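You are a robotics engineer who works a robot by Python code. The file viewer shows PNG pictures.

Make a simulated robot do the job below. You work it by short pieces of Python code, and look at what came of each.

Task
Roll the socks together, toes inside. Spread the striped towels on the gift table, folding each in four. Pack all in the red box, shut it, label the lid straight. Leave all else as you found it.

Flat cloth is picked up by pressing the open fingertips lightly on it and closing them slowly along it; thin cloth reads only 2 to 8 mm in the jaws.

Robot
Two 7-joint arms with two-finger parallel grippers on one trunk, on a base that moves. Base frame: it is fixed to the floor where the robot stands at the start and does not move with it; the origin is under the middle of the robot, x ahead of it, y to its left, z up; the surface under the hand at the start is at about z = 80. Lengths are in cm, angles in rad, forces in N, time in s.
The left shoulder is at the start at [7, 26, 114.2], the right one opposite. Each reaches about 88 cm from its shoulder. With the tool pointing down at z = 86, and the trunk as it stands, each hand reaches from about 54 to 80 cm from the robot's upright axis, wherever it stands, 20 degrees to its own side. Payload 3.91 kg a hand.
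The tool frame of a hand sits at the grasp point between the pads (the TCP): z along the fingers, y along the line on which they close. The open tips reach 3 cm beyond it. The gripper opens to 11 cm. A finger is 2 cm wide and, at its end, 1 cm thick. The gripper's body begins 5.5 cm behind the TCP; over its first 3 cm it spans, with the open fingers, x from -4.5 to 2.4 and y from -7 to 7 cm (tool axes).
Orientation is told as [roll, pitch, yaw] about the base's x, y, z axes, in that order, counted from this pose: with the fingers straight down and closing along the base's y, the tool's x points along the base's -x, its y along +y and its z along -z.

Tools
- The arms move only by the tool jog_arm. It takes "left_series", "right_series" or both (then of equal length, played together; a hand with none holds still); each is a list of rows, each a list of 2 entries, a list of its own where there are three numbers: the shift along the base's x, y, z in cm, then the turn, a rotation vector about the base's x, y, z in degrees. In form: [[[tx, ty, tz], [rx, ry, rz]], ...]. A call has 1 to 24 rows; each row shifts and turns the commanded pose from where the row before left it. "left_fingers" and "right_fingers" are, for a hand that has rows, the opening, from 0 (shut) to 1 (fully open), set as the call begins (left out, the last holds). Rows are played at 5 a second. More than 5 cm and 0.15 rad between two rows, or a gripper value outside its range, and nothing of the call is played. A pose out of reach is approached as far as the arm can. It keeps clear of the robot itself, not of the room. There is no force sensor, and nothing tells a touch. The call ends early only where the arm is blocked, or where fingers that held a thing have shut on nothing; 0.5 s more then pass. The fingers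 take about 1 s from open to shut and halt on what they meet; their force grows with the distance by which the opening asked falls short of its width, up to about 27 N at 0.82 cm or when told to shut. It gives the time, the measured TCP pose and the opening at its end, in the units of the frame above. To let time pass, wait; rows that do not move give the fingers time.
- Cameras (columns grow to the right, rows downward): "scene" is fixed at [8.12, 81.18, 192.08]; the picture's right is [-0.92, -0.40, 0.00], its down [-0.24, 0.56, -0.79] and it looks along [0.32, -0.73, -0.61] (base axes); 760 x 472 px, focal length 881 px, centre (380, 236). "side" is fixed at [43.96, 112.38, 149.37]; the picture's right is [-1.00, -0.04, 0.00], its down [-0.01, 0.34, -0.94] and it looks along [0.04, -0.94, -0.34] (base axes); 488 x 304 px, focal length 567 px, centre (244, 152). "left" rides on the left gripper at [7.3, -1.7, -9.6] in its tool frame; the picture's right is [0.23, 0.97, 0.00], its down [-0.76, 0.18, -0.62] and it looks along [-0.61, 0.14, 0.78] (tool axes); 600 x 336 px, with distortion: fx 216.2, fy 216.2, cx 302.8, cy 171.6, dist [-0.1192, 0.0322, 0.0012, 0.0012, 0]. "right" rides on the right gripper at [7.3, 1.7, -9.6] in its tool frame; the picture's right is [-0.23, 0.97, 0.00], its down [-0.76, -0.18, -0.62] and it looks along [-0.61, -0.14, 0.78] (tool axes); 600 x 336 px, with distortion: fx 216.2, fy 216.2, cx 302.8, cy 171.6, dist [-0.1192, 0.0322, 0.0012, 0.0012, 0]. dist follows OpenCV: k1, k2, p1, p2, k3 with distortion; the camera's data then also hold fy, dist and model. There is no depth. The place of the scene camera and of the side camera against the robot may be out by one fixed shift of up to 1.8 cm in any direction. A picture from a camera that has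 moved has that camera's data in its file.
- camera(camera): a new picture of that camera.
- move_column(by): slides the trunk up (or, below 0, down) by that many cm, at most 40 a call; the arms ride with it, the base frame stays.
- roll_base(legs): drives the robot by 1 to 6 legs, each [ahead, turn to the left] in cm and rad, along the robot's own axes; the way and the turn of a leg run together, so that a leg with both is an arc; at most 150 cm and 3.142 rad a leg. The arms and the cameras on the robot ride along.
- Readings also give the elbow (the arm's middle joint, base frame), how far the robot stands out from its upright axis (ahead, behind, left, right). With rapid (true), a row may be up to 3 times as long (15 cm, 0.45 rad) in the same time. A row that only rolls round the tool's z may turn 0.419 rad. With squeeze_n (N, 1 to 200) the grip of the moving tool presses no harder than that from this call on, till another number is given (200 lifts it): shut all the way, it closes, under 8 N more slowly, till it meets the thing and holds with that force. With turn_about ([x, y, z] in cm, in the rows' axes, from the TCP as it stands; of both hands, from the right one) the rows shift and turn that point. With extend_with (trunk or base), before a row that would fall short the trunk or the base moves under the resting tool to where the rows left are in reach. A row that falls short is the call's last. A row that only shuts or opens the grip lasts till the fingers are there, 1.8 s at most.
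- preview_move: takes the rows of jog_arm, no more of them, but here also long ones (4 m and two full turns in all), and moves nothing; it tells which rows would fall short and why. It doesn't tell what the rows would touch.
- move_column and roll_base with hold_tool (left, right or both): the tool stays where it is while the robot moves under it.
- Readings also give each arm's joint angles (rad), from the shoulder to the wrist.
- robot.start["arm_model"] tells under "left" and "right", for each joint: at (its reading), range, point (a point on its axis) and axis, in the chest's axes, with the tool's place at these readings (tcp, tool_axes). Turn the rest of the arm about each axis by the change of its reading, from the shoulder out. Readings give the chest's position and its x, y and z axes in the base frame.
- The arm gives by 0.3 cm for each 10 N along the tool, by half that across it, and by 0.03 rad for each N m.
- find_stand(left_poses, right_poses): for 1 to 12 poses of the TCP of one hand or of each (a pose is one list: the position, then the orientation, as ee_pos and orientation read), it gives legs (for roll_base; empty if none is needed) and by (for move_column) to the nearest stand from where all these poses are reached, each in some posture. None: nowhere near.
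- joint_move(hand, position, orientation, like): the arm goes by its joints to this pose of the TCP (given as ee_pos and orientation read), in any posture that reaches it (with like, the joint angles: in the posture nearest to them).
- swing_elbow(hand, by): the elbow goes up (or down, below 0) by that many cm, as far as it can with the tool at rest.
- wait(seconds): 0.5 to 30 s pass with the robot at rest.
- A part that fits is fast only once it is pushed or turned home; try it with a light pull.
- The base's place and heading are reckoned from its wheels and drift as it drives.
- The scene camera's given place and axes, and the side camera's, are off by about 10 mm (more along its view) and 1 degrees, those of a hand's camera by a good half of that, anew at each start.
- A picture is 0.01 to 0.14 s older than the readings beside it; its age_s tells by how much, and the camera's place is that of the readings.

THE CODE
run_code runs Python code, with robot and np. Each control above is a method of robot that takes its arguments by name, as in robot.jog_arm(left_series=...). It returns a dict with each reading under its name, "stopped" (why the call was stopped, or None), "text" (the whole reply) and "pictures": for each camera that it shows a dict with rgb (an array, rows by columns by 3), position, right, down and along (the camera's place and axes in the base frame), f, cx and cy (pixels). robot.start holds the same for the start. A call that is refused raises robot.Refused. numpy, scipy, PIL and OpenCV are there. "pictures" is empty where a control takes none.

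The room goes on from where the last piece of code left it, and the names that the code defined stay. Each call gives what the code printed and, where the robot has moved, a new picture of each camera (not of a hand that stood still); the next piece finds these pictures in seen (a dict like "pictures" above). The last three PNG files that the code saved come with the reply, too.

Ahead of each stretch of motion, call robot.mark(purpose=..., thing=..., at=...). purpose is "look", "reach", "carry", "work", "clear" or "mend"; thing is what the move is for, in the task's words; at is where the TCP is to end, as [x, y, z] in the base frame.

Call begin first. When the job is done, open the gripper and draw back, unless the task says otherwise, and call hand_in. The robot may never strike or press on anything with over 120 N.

Request:
begin()

```text
The code runs in /workdir/runs/start0.
t: 0.0
left_ee_pos: [45.0, -8.07, 104.13]
left_orientation: [0.002, 0.0, 0.0]
left_grip_width: 10.99
left_joint angles: [2.389, -0.264, -2.136, 1.593, -0.721, 0.766, -2.745]
left_elbow: [32.7, 13.6, 139.2]
right_ee_pos: [42.7, -48.64, 104.12]
right_orientation: [-0.002, 0.002, 0.0]
right_grip_width: 10.99
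right_joint angles: [-0.38, 2.292, 0.281, 1.937, -1.124, 0.539, 2.306]
right_elbow: [19.3, -53.9, 136.8]
trunk travel left (down, up): [-65.2, 28.8]
robot x, y, heading: [-0.26, 0.09, -0.002]
stands out: [50.0, 28.0, 33.0, 62.0]
chest position: [0.02, -0.03, 114.15]
chest axes: [[1.0, 0.0, -0.0001], [0.0, 1.0, 0.0003], [0.0001, -0.0003, 1.0]]
at 0 s; pictures: scene, right, left, side
```

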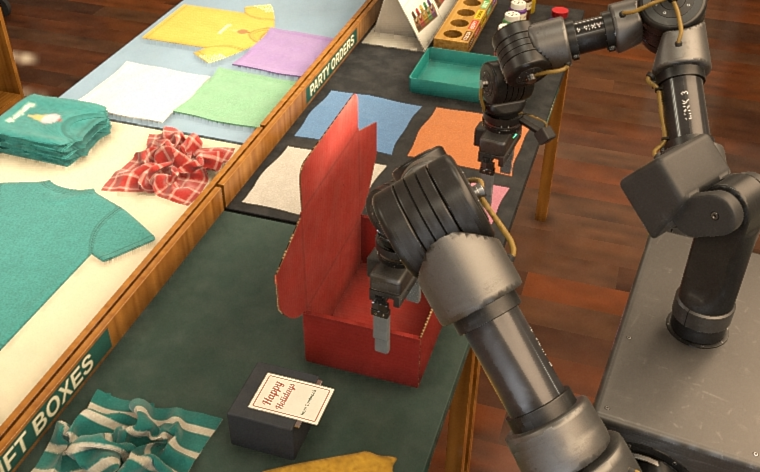

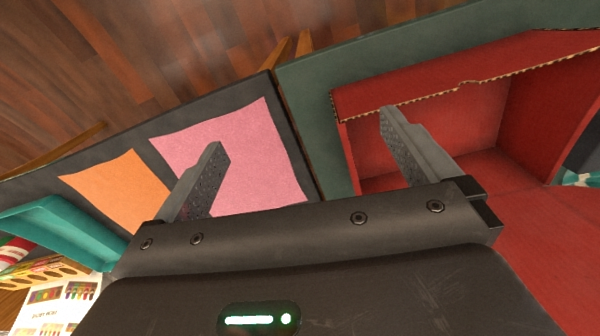

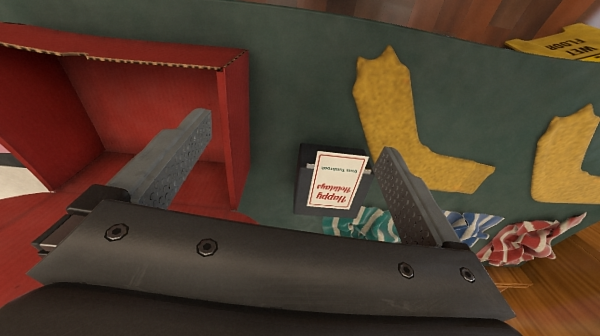

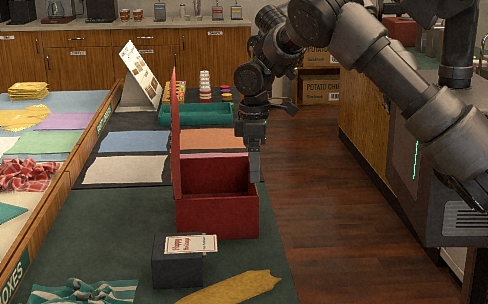

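```python
import numpy as np, cv2, os, json
from PIL import Image
S=robot.start
for k,v in S.items():
    if k!='pictures': print(k, v)
for k,p in S['pictures'].items():
    print(k,{a:(b if a!='rgb' else b.shape) for a,b in p.items()})
print(os.getcwd(), os.listdir('.'))
def save(img,name,scale=1,box=None):
    im=Image.fromarray(np.asarray(img).astype(np.uint8))
    if box: im=im.crop(box)
    if scale!=1: im=im.resize((int(im.width*scale),int(im.height*scale)),Image.LANCZOS)
    im.save(name)
save(S['pictures']['scene']['rgb'],'scene.png',2)
save(S['pictures']['left']['rgb'],'left.png',2.5)
save(S['pictures']['side']['rgb'],'side.png',3)
print([m for m in dir(robot) if not m.startswith('_')])
```

```text
stopped None
text t: 0.0
left_ee_pos: [45.0, -8.07, 104.13]
left_orientation: [0.002, 0.0, 0.0]
left_grip_width: 10.99
left_joint angles: [2.389, -0.264, -2.136, 1.593, -0.721, 0.766, -2.745]
left_elbow: [32.7, 13.6, 139.2]
right_ee_pos: [42.7, -48.64, 104.12]
right_orientation: [-0.002, 0.002, 0.0]
right_grip_width: 10.99
right_joint angles: [-0.38, 2.292, 0.281, 1.937, -1.124, 0.539, 2.306]
right_elbow: [19.3, -53.9, 136.8]
trunk travel left (down, up): [-65.2, 28.8]
robot x, y, heading: [-0.26, 0.09, -0.002]
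stands out: [50.0, 28.0, 33.0, 62.0]
chest position: [0.02, -0.03, 114.15]
chest axes: [[1.0, 0.0, -0.0001], [0.0, 1.0, 0.0003], [0.0001, -0.0003, 1.0]]
t 0.0
left_ee_pos [45.0, -8.07, 104.13]
left_orientation [0.002, 0.0, 0.0]
left_grip_width 10.99
left_joint angles [2.389, -0.264, -2.136, 1.593, -0.721, 0.766, -2.745]
left_elbow [32.7, 13.6, 139.2]
right_ee_pos [42.7, -48.64, 104.12]
right_orientation [-0.002, 0.002, 0.0]
right_grip_width 10.99
right_joint angles [-0.38, 2.292, 0.281, 1.937, -1.124, 0.539, 2.306]
right_elbow [19.3, -53.9, 136.8]
trunk travel left (down, up) [-65.2, 28.8]
robot x, y, heading [-0.26, 0.09, -0.002]
stands out [50.0, 28.0, 33.0, 62.0]
chest position [0.02, -0.03, 114.15]
chest axes [[1.0, 0.0, -0.0001], [0.0, 1.0, 0.0003], [0.0001, -0.0003, 1.0]]
arm_model {'left': {'at': [2.38883, -0.26354, -2.13663, 1.59349, -0.72082, 0.76568, -2.7461], 'range': [[-1.15192, 2.96706], [-0.40143, 2.56563], [-2.56563, 2.56563], [0.03491, 2.51327], [-1.46608, 1.46608], [-2.00713, 2.00713], [-3.00197, 3.00197]], 'point': [[6.98, 18.81, 0.0], [6.98, 26.05, 0.0], [14.48, 23.09, 8.0], [32.71, 13.67, 25.03], [40.01, -5.97, 14.59], [44.97, -8.03, 9.0], [44.97, -8.03, 3.5]], 'axis': [[0.0, -1.0, 0.0003], [-0.7299, 0.0002, 0.6836], [-0.66, 0.2603, -0.7047], [0.7116, 0.5174, -0.4753], [-0.6653, 0.2787, -0.6926], [0.3854, 0.9227, 0.0011], [0.0001, -0.0012, 1.0]], 'slides': [False, False, False, False, False, False, False], 'tcp': [44.97, -8.01, -10.0], 'tool_axes': [[-1.0, 0.0002, 0.0001], [0.0002, 1.0, 0.0012], [-0.0001, 0.0012, -1.0]]}, 'right': {'at': [-0.38083, 2.29197, 0.28117, 1.93732, -1.12399, 0.53896, 2.30645], 'range': [[-1.15192, 2.96706], [-0.40143, 2.56563], [-2.56563, 2.56563], [0.03491, 2.51327], [-1.46608, 1.46608], [-2.00713, 2.00713], [-3.00197, 3.00197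]], 'point': [[6.98, -18.75, 0.01], [6.98, -25.98, 0.02], [9.77, -34.51, 6.98], [19.27, -53.83, 22.71], [40.02, -45.59, 15.66], [42.69, -48.55, 9.01], [42.68, -48.56, 3.51]], 'axis': [[0.0, -1.0, 0.0003], [-0.9284, 0.0001, 0.3716], [0.2454, -0.7509, 0.6132], [0.0105, 0.6345, 0.7728], [0.5764, -0.6354, 0.5139], [0.7414, 0.671, -0.002], [-0.0009, -0.0019, -1.0]], 'slides': [False, False, False, False, False, False, False], 'tcp': [42.67, -48.58, -9.99], 'tool_axes': [[-1.0, 0.0, 0.0009], [0.0, 1.0, -0.0019], [-0.0009, -0.0019, -1.0]]}}
scene {'position': array([  8.12,  81.18, 192.08]), 'right': array([-0.9168, -0.3993,  0.    ]), 'down': array([-0.2439,  0.56  , -0.7918]), 'along': array([ 0.3162, -0.7259, -0.6108]), 'f': 880.8, 'cx': 380.0, 'cy': 236.0, 'age_s': 0.085, 'rgb': (472, 760, 3)}
right {'position': array([ 35.24, -46.96, 113.72]), 'right': array([ 0.2275,  0.9738, -0.0017]), 'down': array([ 0.7617, -0.1768,  0.6234]), 'along': array([ 0.6068, -0.1431, -0.7819]), 'f': 216.2, 'cx': 302.8, 'cy': 171.6, 'fy': 216.2, 'dist': array([-0.1192,  0.0322,  0.0012,  0.0012,  0.    ]), 'model': 'radial', 'age_s': 0.092, 'rgb': (336, 600, 3)}
left {'position': array([ 37.69,  -9.74, 113.72]), 'right': array([-0.2267,  0.974 ,  0.0013]), 'down': array([0.7614, 0.1764, 0.6238]), 'along': array([ 0.6074,  0.1424, -0.7815]), 'f': 216.2, 'cx': 302.8, 'cy': 171.6, 'fy': 216.2, 'dist': array([-0.1192,  0.0322,  0.0012,  0.0012,  0.    ]), 'model': 'radial', 'age_s': 0.091, 'rgb': (336, 600, 3)}
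side {'position': array([ 43.96, 112.38, 149.37]), 'right': array([-0.9992, -0.0399,  0.    ]), 'down': array([-0.0134,  0.3357, -0.9419]), 'along': array([ 0.0376, -0.9411, -0.336 ]), 'f': 567.3, 'cx': 244.0, 'cy': 152.0, 'age_s': 0.111, 'rgb': (304, 488, 3)}
/workdir/runs/start0 ['now.json', '.link', '.new', '.mark', '.shown', 'printed.txt', 'pics']
['Refused', 'start']
at 0 s; pictures: scene.png, left.png, side.png
```

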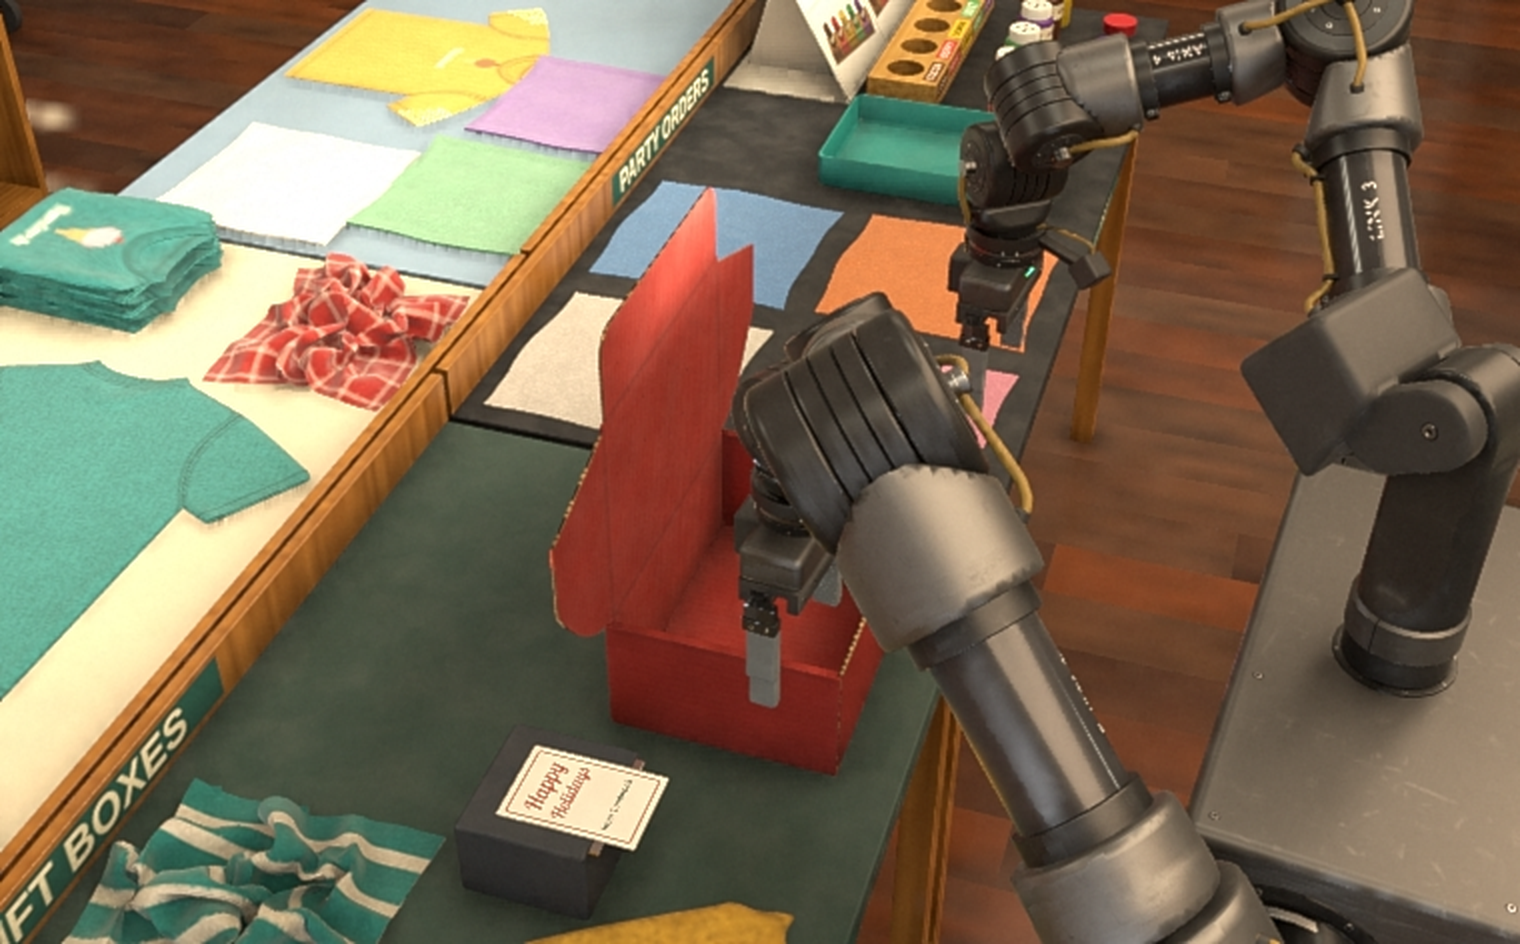

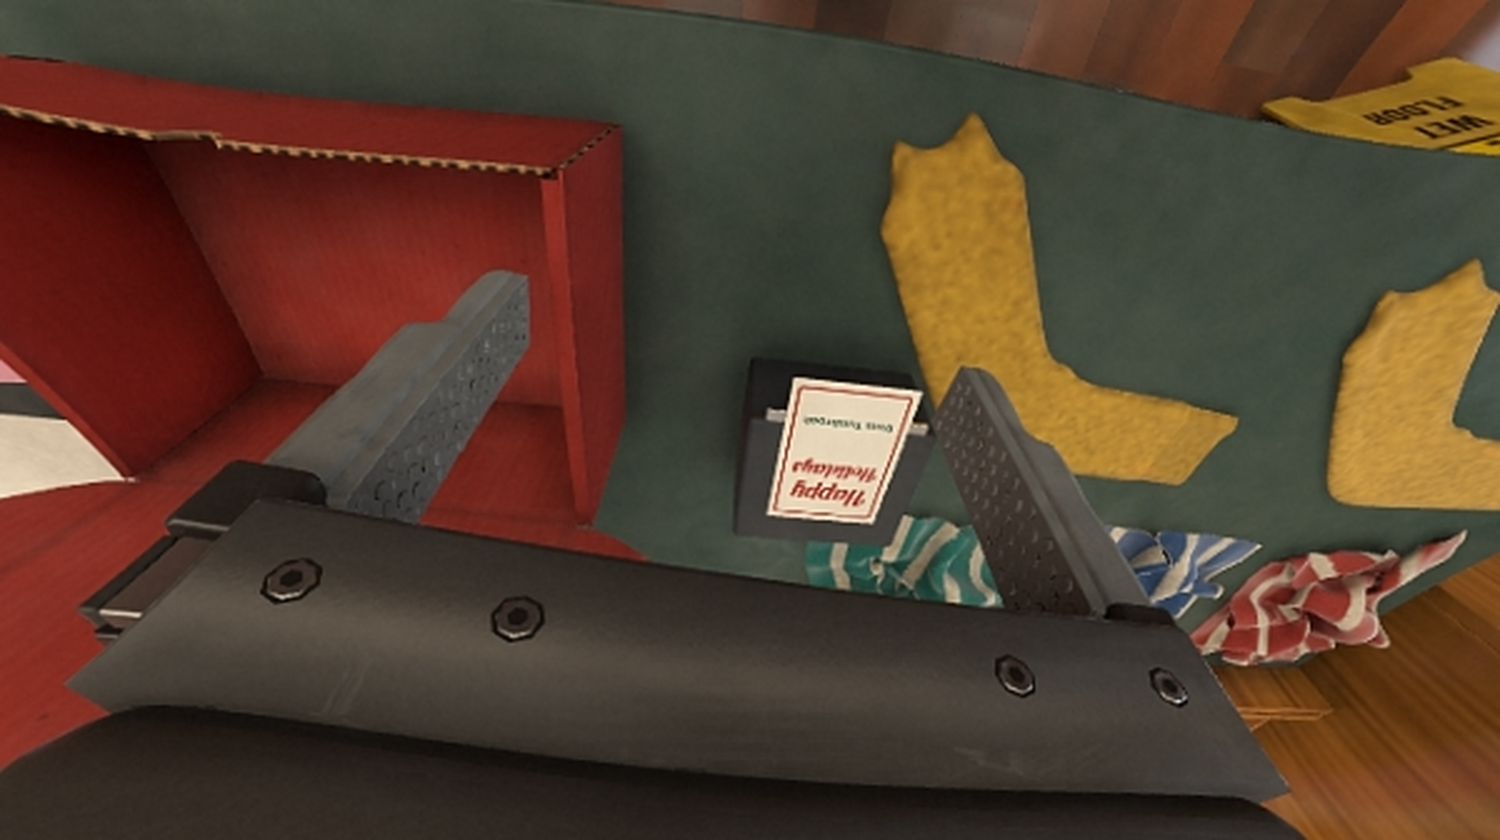

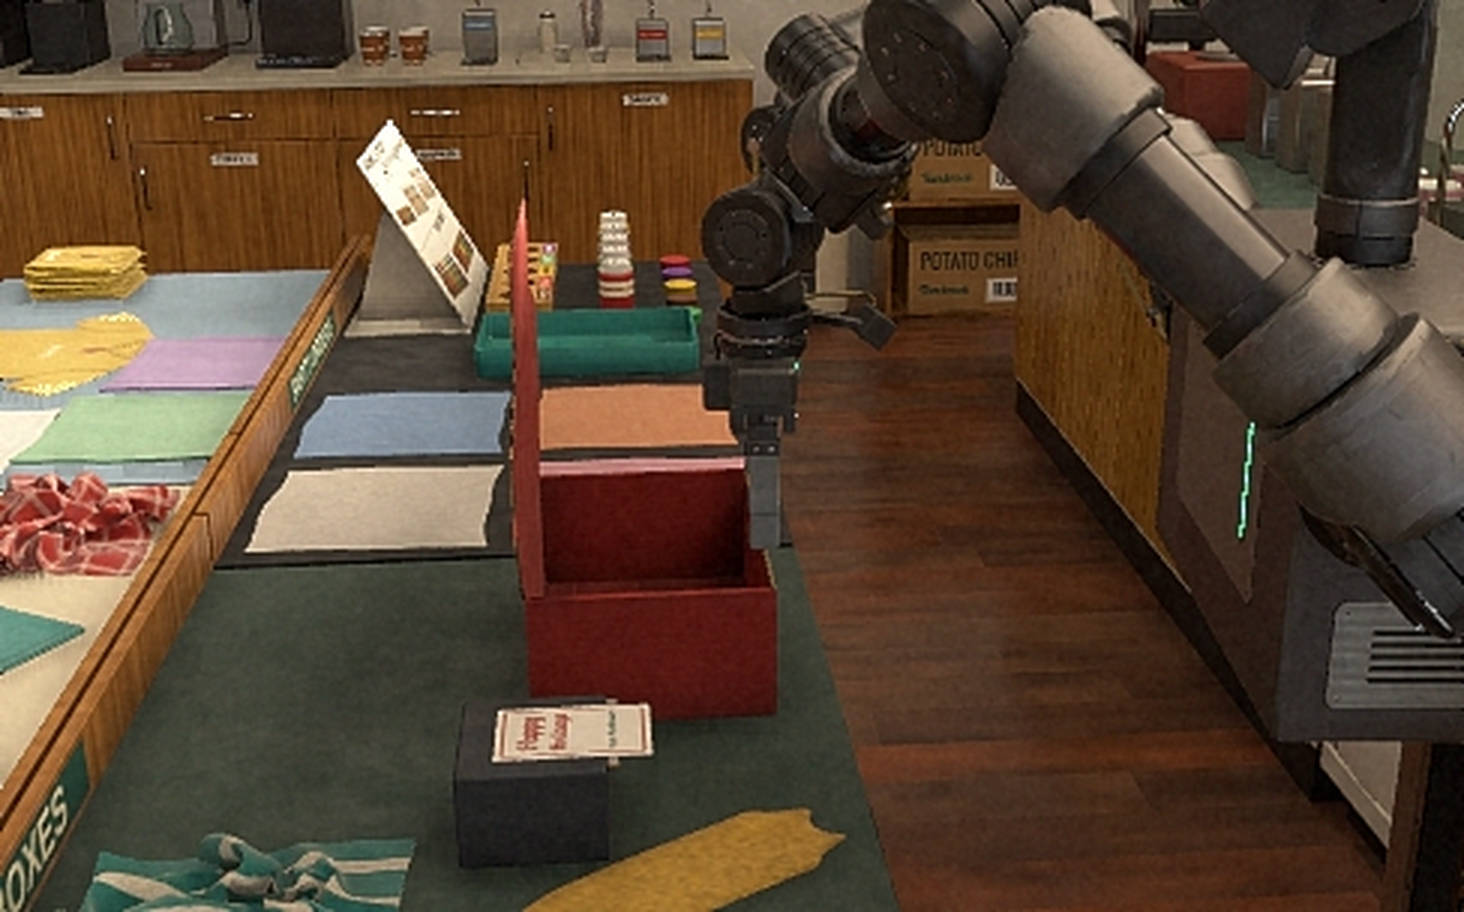

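```python
from scipy.spatial.transform import Rotation as Rot
def proj(p,P):
    P=np.asarray(P,float); d=P-np.asarray(p['position'])
    X=d@np.asarray(p['right']);Y=d@np.asarray(p['down']);Z=d@np.asarray(p['along'])
    Zs=np.where(Z>1e-3,Z,np.nan)
    x=X/Zs;y=Y/Zs
    if 'dist' in p and p['dist'] is not None:
        k1,k2,p1,p2,k3=p['dist']; r2=x*x+y*y
        f=1+k1*r2+k2*r2**2+k3*r2**3
        x,y=x*f+2*p1*x*y+p2*(r2+2*x*x), y*f+p1*(r2+2*y*y)+2*p2*x*y
    return np.stack([p['f']*x+p['cx'],p.get('fy',p['f'])*y+p['cy']],-1)
def ray(p,uv):
    u,v=uv
    x=(u-p['cx'])/p['f'];y=(v-p['cy'])/p.get('fy',p['f'])
    if 'dist' in p and p['dist'] is not None:
        k1,k2,p1,p2,k3=p['dist']; x0,y0=x,y
        for i in range(60):
            r2=x*x+y*y; f=1+k1*r2+k2*r2**2+k3*r2**3
            x,y=(x0-2*p1*x*y-p2*(r2+2*x*x))/f,(y0-p1*(r2+2*y*y)-2*p2*x*y)/f
    d=x*np.asarray(p['right'])+y*np.asarray(p['down'])+np.asarray(p['along'])
    return d/np.linalg.norm(d)
def hit(p,uv,z=80.0):
    d=ray(p,uv);o=np.asarray(p['position']);return o+d*(z-o[2])/d[2]
def tri(*obs):
    A=np.zeros((3,3));b=np.zeros(3)
    for p,uv in obs:
        d=ray(p,uv);M=np.eye(3)-np.outer(d,d);A+=M;b+=M@np.asarray(p['position'])
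    X=np.linalg.solve(A,b)
    err=[np.linalg.norm(np.cross(X-np.asarray(p['position']),ray(p,uv))) for p,uv in obs]
    return X.round(2),np.round(err,2)
def bev(p,x0,x1,y0,y1,z=80.0,s=10,grid=True,step=5):
    # up = +x, left = +y
    H=int((x1-x0)*s);W=int((y1-y0)*s)
    xs=x1-(np.arange(H)+.5)/s; ys=y1-(np.arange(W)+.5)/s
    P=np.stack([np.repeat(xs[:,None],W,1),np.repeat(ys[None],H,0),np.full((H,W),z)],-1)
    uv=np.nan_to_num(proj(p,P),nan=-1e4).clip(-1e4,1e4).astype(np.float32)
    im=cv2.remap(np.ascontiguousarray(p['rgb']).astype(np.uint8),uv[...,0],uv[...,1],cv2.INTER_CUBIC,borderValue=(0,0,0))
    if grid: im=drawgrid(im,x0,x1,y0,y1,s,step)
    return im
def drawgrid(im,x0,x1,y0,y1,s,step=5):
    H,W=im.shape[:2];ov=im.copy()
    for x in np.arange(np.ceil(x0/step)*step,x1+.01,step):
        r=int(round((x1-x)*s));cv2.line(ov,(0,r),(W,r),(255,255,255),1)
    for y in np.arange(np.ceil(y0/step)*step,y1+.01,step):
        c=int(round((y1-y)*s));cv2.line(ov,(c,0),(c,H),(255,255,255),1)
    im=cv2.addWeighted(ov,.25,im,.75,0)
    for x in np.arange(np.ceil(x0/step)*step,x1+.01,step):
        r=int(round((x1-x)*s));cv2.putText(im,'%g'%x,(2,r-2),0,.45,(255,255,0),1,cv2.LINE_AA)
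    for y in np.arange(np.ceil(y0/step)*step,y1+.01,step):
        c=int(round((y1-y)*s));cv2.putText(im,'%g'%y,(c+2,12),0,.45,(0,255,255),1,cv2.LINE_AA)
    return im
P0=S['pictures']
save(bev(P0['left'],20,110,-45,100,s=10),'bl.png')
save(bev(P0['scene'],20,110,-60,40,s=10),'bs.png')
save(bev(P0['right'],20,110,-90,0,s=10),'br.png')
```

```text
at 0 s; pictures: bl.png, bs.png, br.png
```

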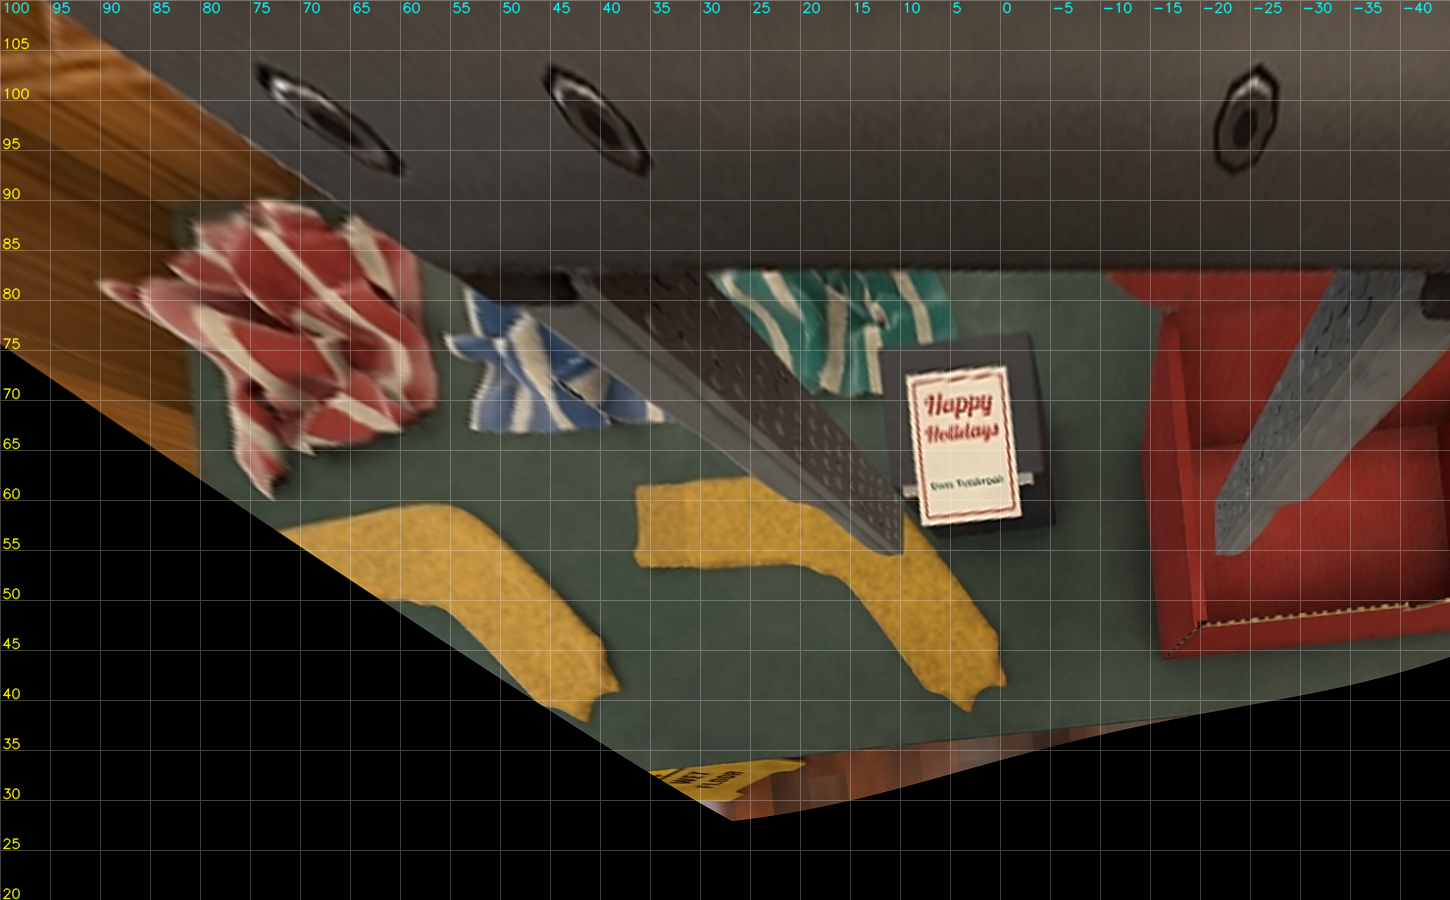

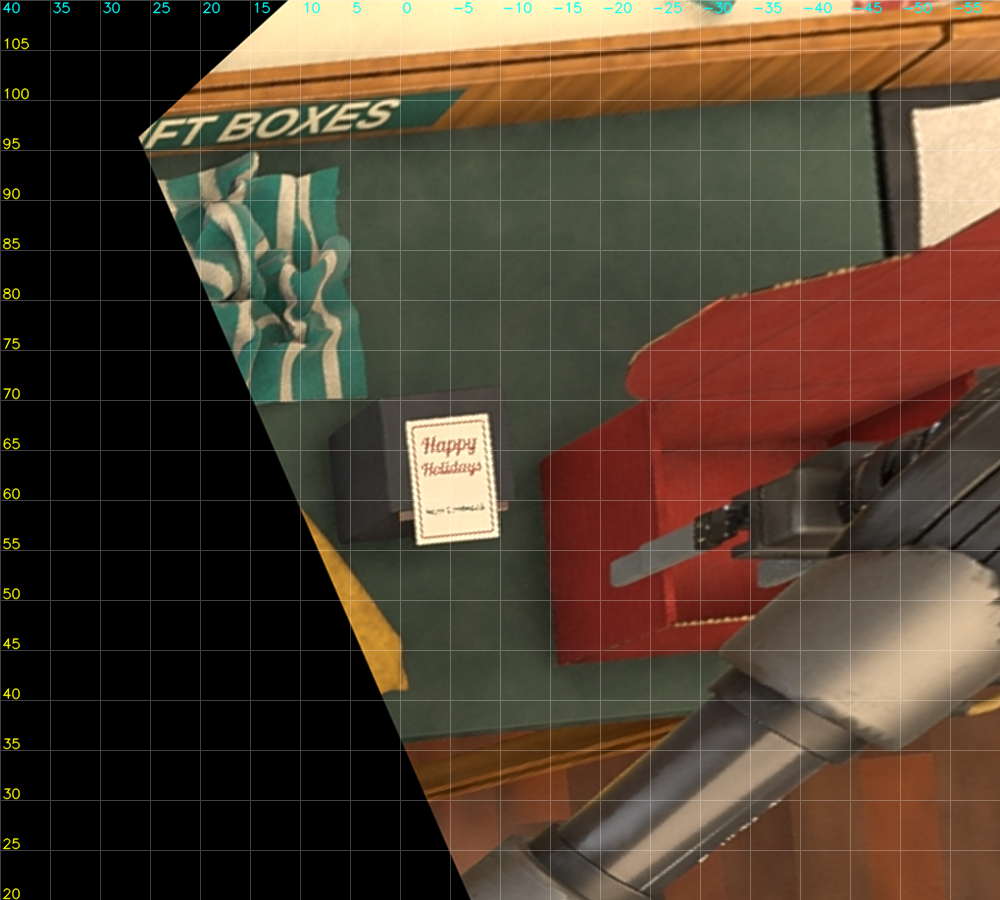

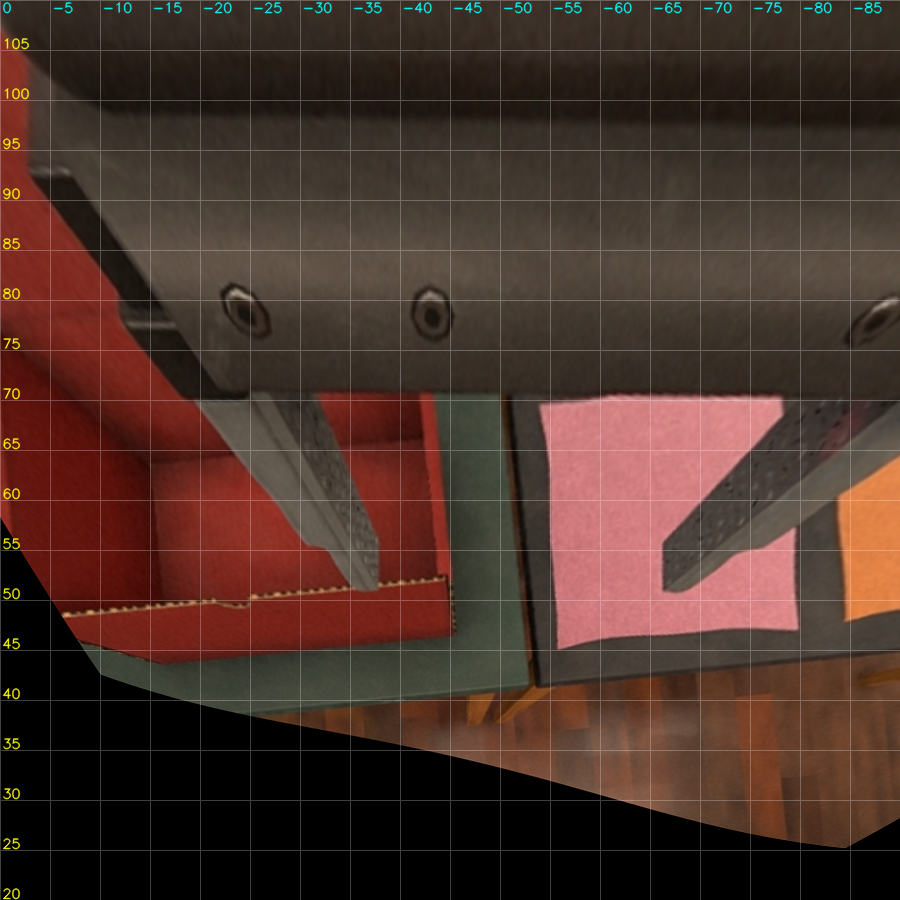

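```python
AM=S['arm_model']
R0=np.diag([-1.,1.,-1.])
def Rtool(rpy): return Rot.from_euler('xyz',rpy).as_matrix()@R0
def rpy_of(R): return Rot.from_matrix(R@R0.T).as_euler('xyz')
def rodr(a,t):
    K=np.array([[0,-a[2],a[1]],[a[2],0,-a[0]],[-a[1],a[0],0]]);return np.eye(3)+np.sin(t)*K+(1-np.cos(t))*K@K
MD={h:dict(at=np.array(AM[h]['at']),rng=np.array(AM[h]['range']),pt=np.array(AM[h]['point']),ax=np.array(AM[h]['axis'])/np.linalg.norm(AM[h]['axis'],axis=1)[:,None],tcp=np.array(AM[h]['tcp']),R=np.array(AM[h]['tool_axes']).T) for h in ('left','right')}
def fk(h,q,full=False):
    m=MD[h];R=np.eye(3);t=np.zeros(3);pts=[];axs=[]
    for i in range(7):
        p=R@m['pt'][i]+t;a=R@m['ax'][i];pts.append(p);axs.append(a)
        Q=rodr(a,q[i]-m['at'][i]);R=Q@R;t=Q@(t-p)+p
    P=R@m['tcp']+t;Rt=R@m['R']
    return (P,Rt,np.array(pts),np.array(axs)) if full else (P,Rt)
def ik(h,P,R,q0,it=120,margin=0.02):
    m=MD[h];q=np.array(q0,float);lo=m['rng'][:,0]+margin;hi=m['rng'][:,1]-margin
    for k in range(it):
        p,r,pts,axs=fk(h,q,True)
        e=np.r_[(P-p)/30,Rot.from_matrix(R@r.T).as_rotvec()]
        if np.linalg.norm(e)<1e-3: return q,True
        J=np.vstack([np.cross(axs,p-pts).T/30,axs.T]);w=np.ones(7)
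        for _ in range(3):
            Jw=J*w;dq=w*(Jw.T@np.linalg.solve(Jw@Jw.T+2e-3*np.eye(6),e))
            bad=((q<=lo+1e-6)&(dq<0))|((q>=hi-1e-6)&(dq>0))
            if not bad.any():break
            w[bad]=0
        n=np.abs(dq).max()
        if n>.3:dq*=.3/n
        q=np.clip(q+dq,lo,hi)
    return q,False
for h in MD: print(fk(h,np.zeros(7),True))
r=robot.preview_move(left_series=[[[-5,40,12],[0,0,45]]]);print(r['text'])
print(robot.find_stand(left_poses=[[70,70,83,0,0,0],[50,60,83,0,0,0]],right_poses=[[70,15,83,0,0,0],[45,5,83,0,0,0]])['text'])
save(P0['scene']['rgb'],'a.png',4,(260,80,460,400))
save(P0['left']['rgb'],'b.png',6,(340,10,600,280))
```

```text
(array([  6.97487604,  26.02369009, -87.80293096]), array([[-1.00000002e+00, -7.00706028e-05, -2.06277302e-05],
       [-6.99425002e-05,  1.00000066e+00, -3.94730040e-04],
       [ 2.04153258e-05, -3.94708599e-04, -1.00000065e+00]]), array([[ 6.98000000e+00,  1.88100000e+01,  0.00000000e+00],
       [ 6.98148490e+00,  2.60499989e+01, -3.75713166e-03],
       [ 6.97667356e+00,  2.60429075e+01, -1.13620812e+01],
       [ 1.00785667e+01,  2.60314139e+01, -3.78473286e+01],
       [ 6.97924464e+00,  2.60294878e+01, -6.10509360e+01],
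       [ 6.97697086e+00,  2.60215118e+01, -6.88029184e+01],
       [ 6.97380554e+00,  2.60252186e+01, -7.43029163e+01]]), array([[ 0.00000000e+00, -9.99999955e-01,  2.99999987e-04],
       [ 9.99999994e-01, -5.04733964e-06,  1.08334401e-04],
       [-5.51933557e-05,  3.17495752e-04,  9.99999948e-01],
       [ 7.92601777e-05, -9.99999956e-01,  2.84629233e-04],
       [ 9.99999993e-01,  1.14584256e-04,  1.30694251e-05],
       [ 1.02588092e-04, -9.99999904e-01,  4.26029024e-04],
       [ 2.06277152e-05,  3.94729754e-04,  9.99999922e-01]]))
(array([  6.98448934, -25.99143585, -87.78039864]), array([[-1.00000040e+00, -1.21629836e-04, -4.40616715e-05],
       [-1.23328894e-04,  1.00000177e+00, -2.44306418e-04],
       [ 4.40917230e-05, -2.44300959e-04, -1.00000218e+00]]), array([[ 6.98000000e+00, -1.87500000e+01,  1.00000000e-02],
       [ 6.97708929e+00, -2.59800002e+01,  1.94389594e-02],
       [ 6.98298677e+00, -2.59796876e+01, -1.13377863e+01],
       [ 1.00828783e+01, -2.59838863e+01, -3.78205345e+01],
       [ 6.98168558e+00, -2.59877627e+01, -6.10271109e+01],
       [ 6.97945509e+00, -2.59958868e+01, -6.87803637e+01],
       [ 6.98293487e+00, -2.59937880e+01, -7.42803804e+01]]), array([[ 0.00000000e+00, -9.99999955e-01,  2.99999987e-04],
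       [-9.99999995e-01, -1.15101569e-05, -1.00774166e-04],
       [ 1.40105309e-04, -2.69337875e-04, -9.99999954e-01],
       [-6.28093773e-06, -9.99999967e-01,  2.57727036e-04],
       [-1.00000000e+00, -2.65428621e-05, -1.37001922e-05],
       [ 6.47806458e-05, -9.99999981e-01,  1.86460809e-04],
       [-4.40615742e-05, -2.44305878e-04, -9.99999969e-01]]))
every row is in reach
legs: [[0.0, 0.464], [33.54, 0.0], [0.0, -0.464]]
by: 20.0
at 0 s; pictures: scene, side, a.png, b.png
```

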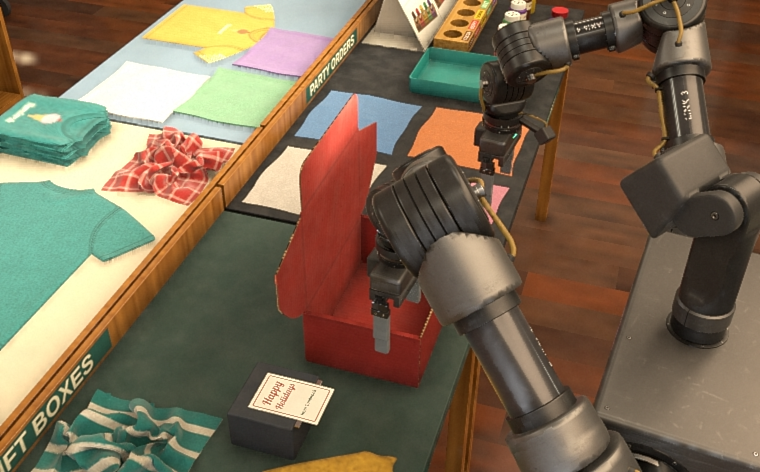

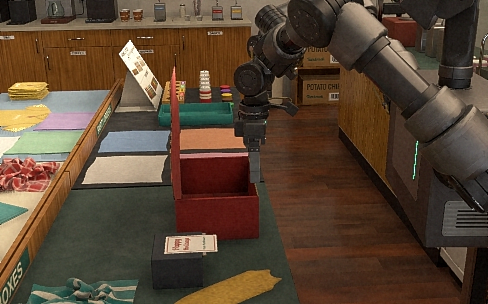

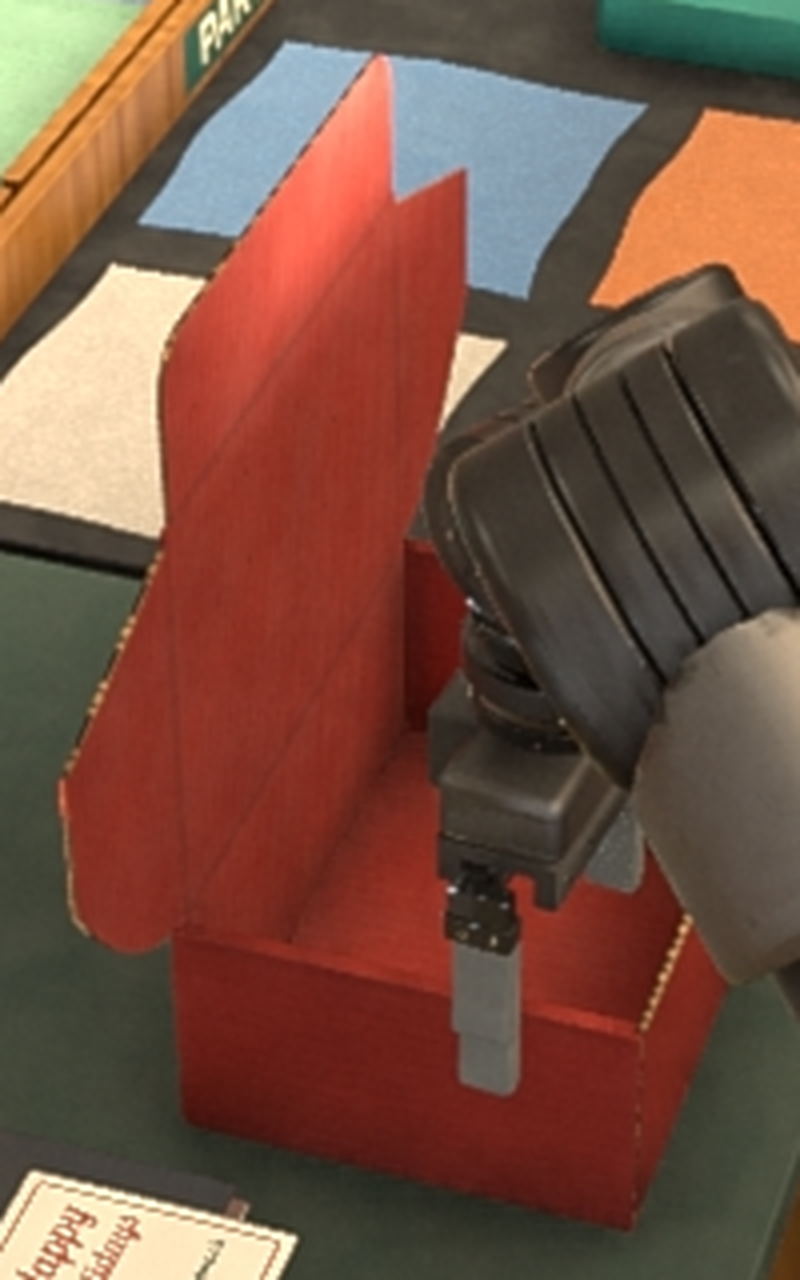

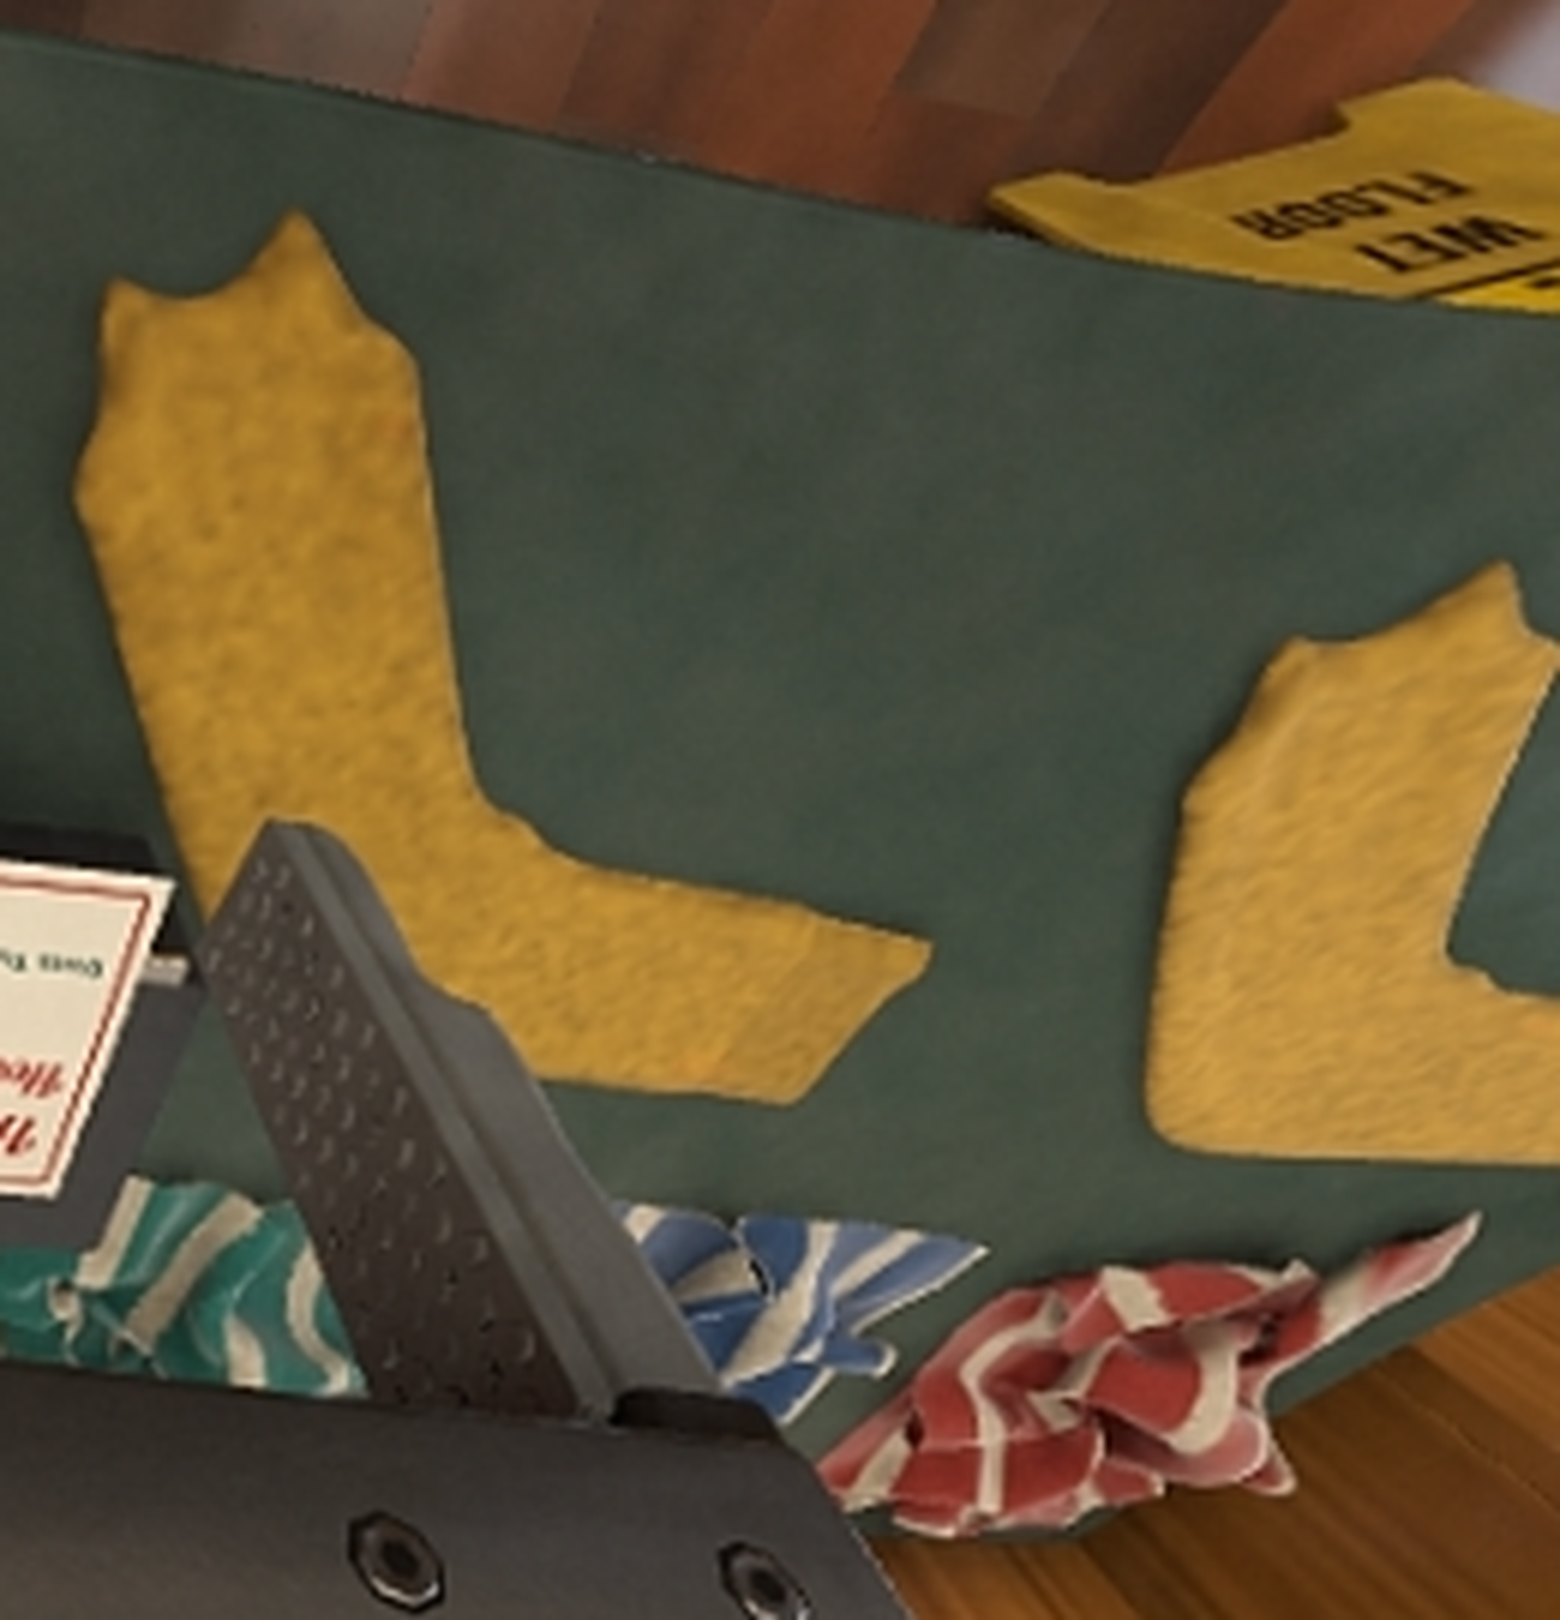

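```python
print(hit(P0['left'],(505,43),0),hit(P0['left'],(578,24),0))
rng_=np.random.default_rng(0)
def seeds(h):
    s=[MD['left']['at'].copy(),MD['right']['at'].copy(),np.array([0.3,1.2,-0.5,1.5,0,0,0]),np.array([1.5,1.0,-1.5,1.5,-.5,0.5,0]),np.array([0.0,2.0,0,1.5,-1,0.5,0]),np.array([0.5,0.5,-.3,1.5,-.5,-1,0])]
    return s
# test the symmetry of joints
for h in MD:
    p,r=fk(h,np.array([0.3,1.2,-0.5,1.5,0.2,0.1,0.3]));print(h,p.round(1),rpy_of(r).round(2))
def ik_axis(h,P,zt,q0,it=80):
    # position + tool axis only
    m=MD[h];q=np.array(q0,float);lo=m['rng'][:,0]+.03;hi=m['rng'][:,1]-.03
    for k in range(it):
        p,r,pts,axs=fk(h,q,True)
        e=np.r_[(P-p)/30,np.cross(r[:,2],zt)]
        if np.linalg.norm(e)<2e-3 and r[:,2]@zt>0: return q,True
        Pz=np.eye(3)-np.outer(r[:,2],r[:,2])
        J=np.vstack([np.cross(axs,p-pts).T/30,Pz@axs.T]);w=np.ones(7)
        for _ in range(3):
            Jw=J*w;dq=w*(Jw.T@np.linalg.solve(Jw@Jw.T+2e-3*np.eye(6),e))
            bad=((q<=lo+1e-6)&(dq<0))|((q>=hi-1e-6)&(dq>0))
            if not bad.any():break
            w[bad]=0
        n=np.abs(dq).max()
        if n>.3:dq*=.3/n
        q=np.clip(q+dq,lo,hi)
    return q,False
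for cz in (114,128,142):
    print('chest z',cz,' right arm; columns y=40..-70')
    for x in range(80,19,-5):
        s='%3d '%x
        for y in range(40,-71,-10):
            q,ok=ik_axis('right',np.array([x,y,83-cz]),np.array([0,0,-1.]),MD['right']['at'],it=50)
            s+=' #' if ok else ' .'
        print(s)
```

```text
[24.60874895 89.27247723  0.        ] [ 11.6761625  115.05954615   0.        ]
left [ 63.4  58.3 -18.6] [ 1.61 -0.64 -1.73]
right [ 63.4 -58.2 -18.6] [-1.61 -0.64  1.73]
chest z 114  right arm; columns y=40..-70
 80  . . . . . . . . . . . .
 75  . . . . . . . . . . . .
 70  . . . . . . . . . . . .
 65  . . . . . . . . . . . .
 60  . . . . . . . . . . . .
 55  . . . . . . . . . # . .
 50  . . . . . . . . # # # .
 45  . . . . . . . . # # # #
 40  . . . . . . . # # # # #
 35  . . . . . . . # # # # #
 30  . . . . . . . . # # # #
 25  . . . . . . . . . # # #
 20  . . . . . . . . . # # #
chest z 128  right arm; columns y=40..-70
 80  . . . . . . . . . . . .
 75  . . . . . . . . . . . .
 70  . . . . . . . . . . . .
 65  . . . . . . . . . . . .
 60  . . . . . . . . . . . .
 55  . . . . . . . . . . . .
 50  . . . . . . . . . . . .
 45  . . . . . . . . . . . .
 40  . . . . . . . . . . . .
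 35  . . . . . . . . . . . .
 30  . . . . . . . . . . # #
 25  . . . . . . . . . . # #
 20  . . . . . . . . . # # #
chest z 142  right arm; columns y=40..-70
 80  . . . . . . . . . . . .
 75  . . . . . . . . . . . .
 70  . . . . . . . . . . . .
 65  . . . . . . . . . . . .
 60  . . . . . . . . . . . .
 55  . . . . . . . . . . . .
 50  . . . . . . . . . . . .
 45  . . . . . . . . . . . .
 40  . . . . . . . . . . . .
 35  . . . . . . . . . . . .
 30  . . . . . . . . . . . .
 25  . . . . . . . . . . . #
 20  . . . . . . . . # # # #
at 0 s; pictures: none, as the robot has not moved
```

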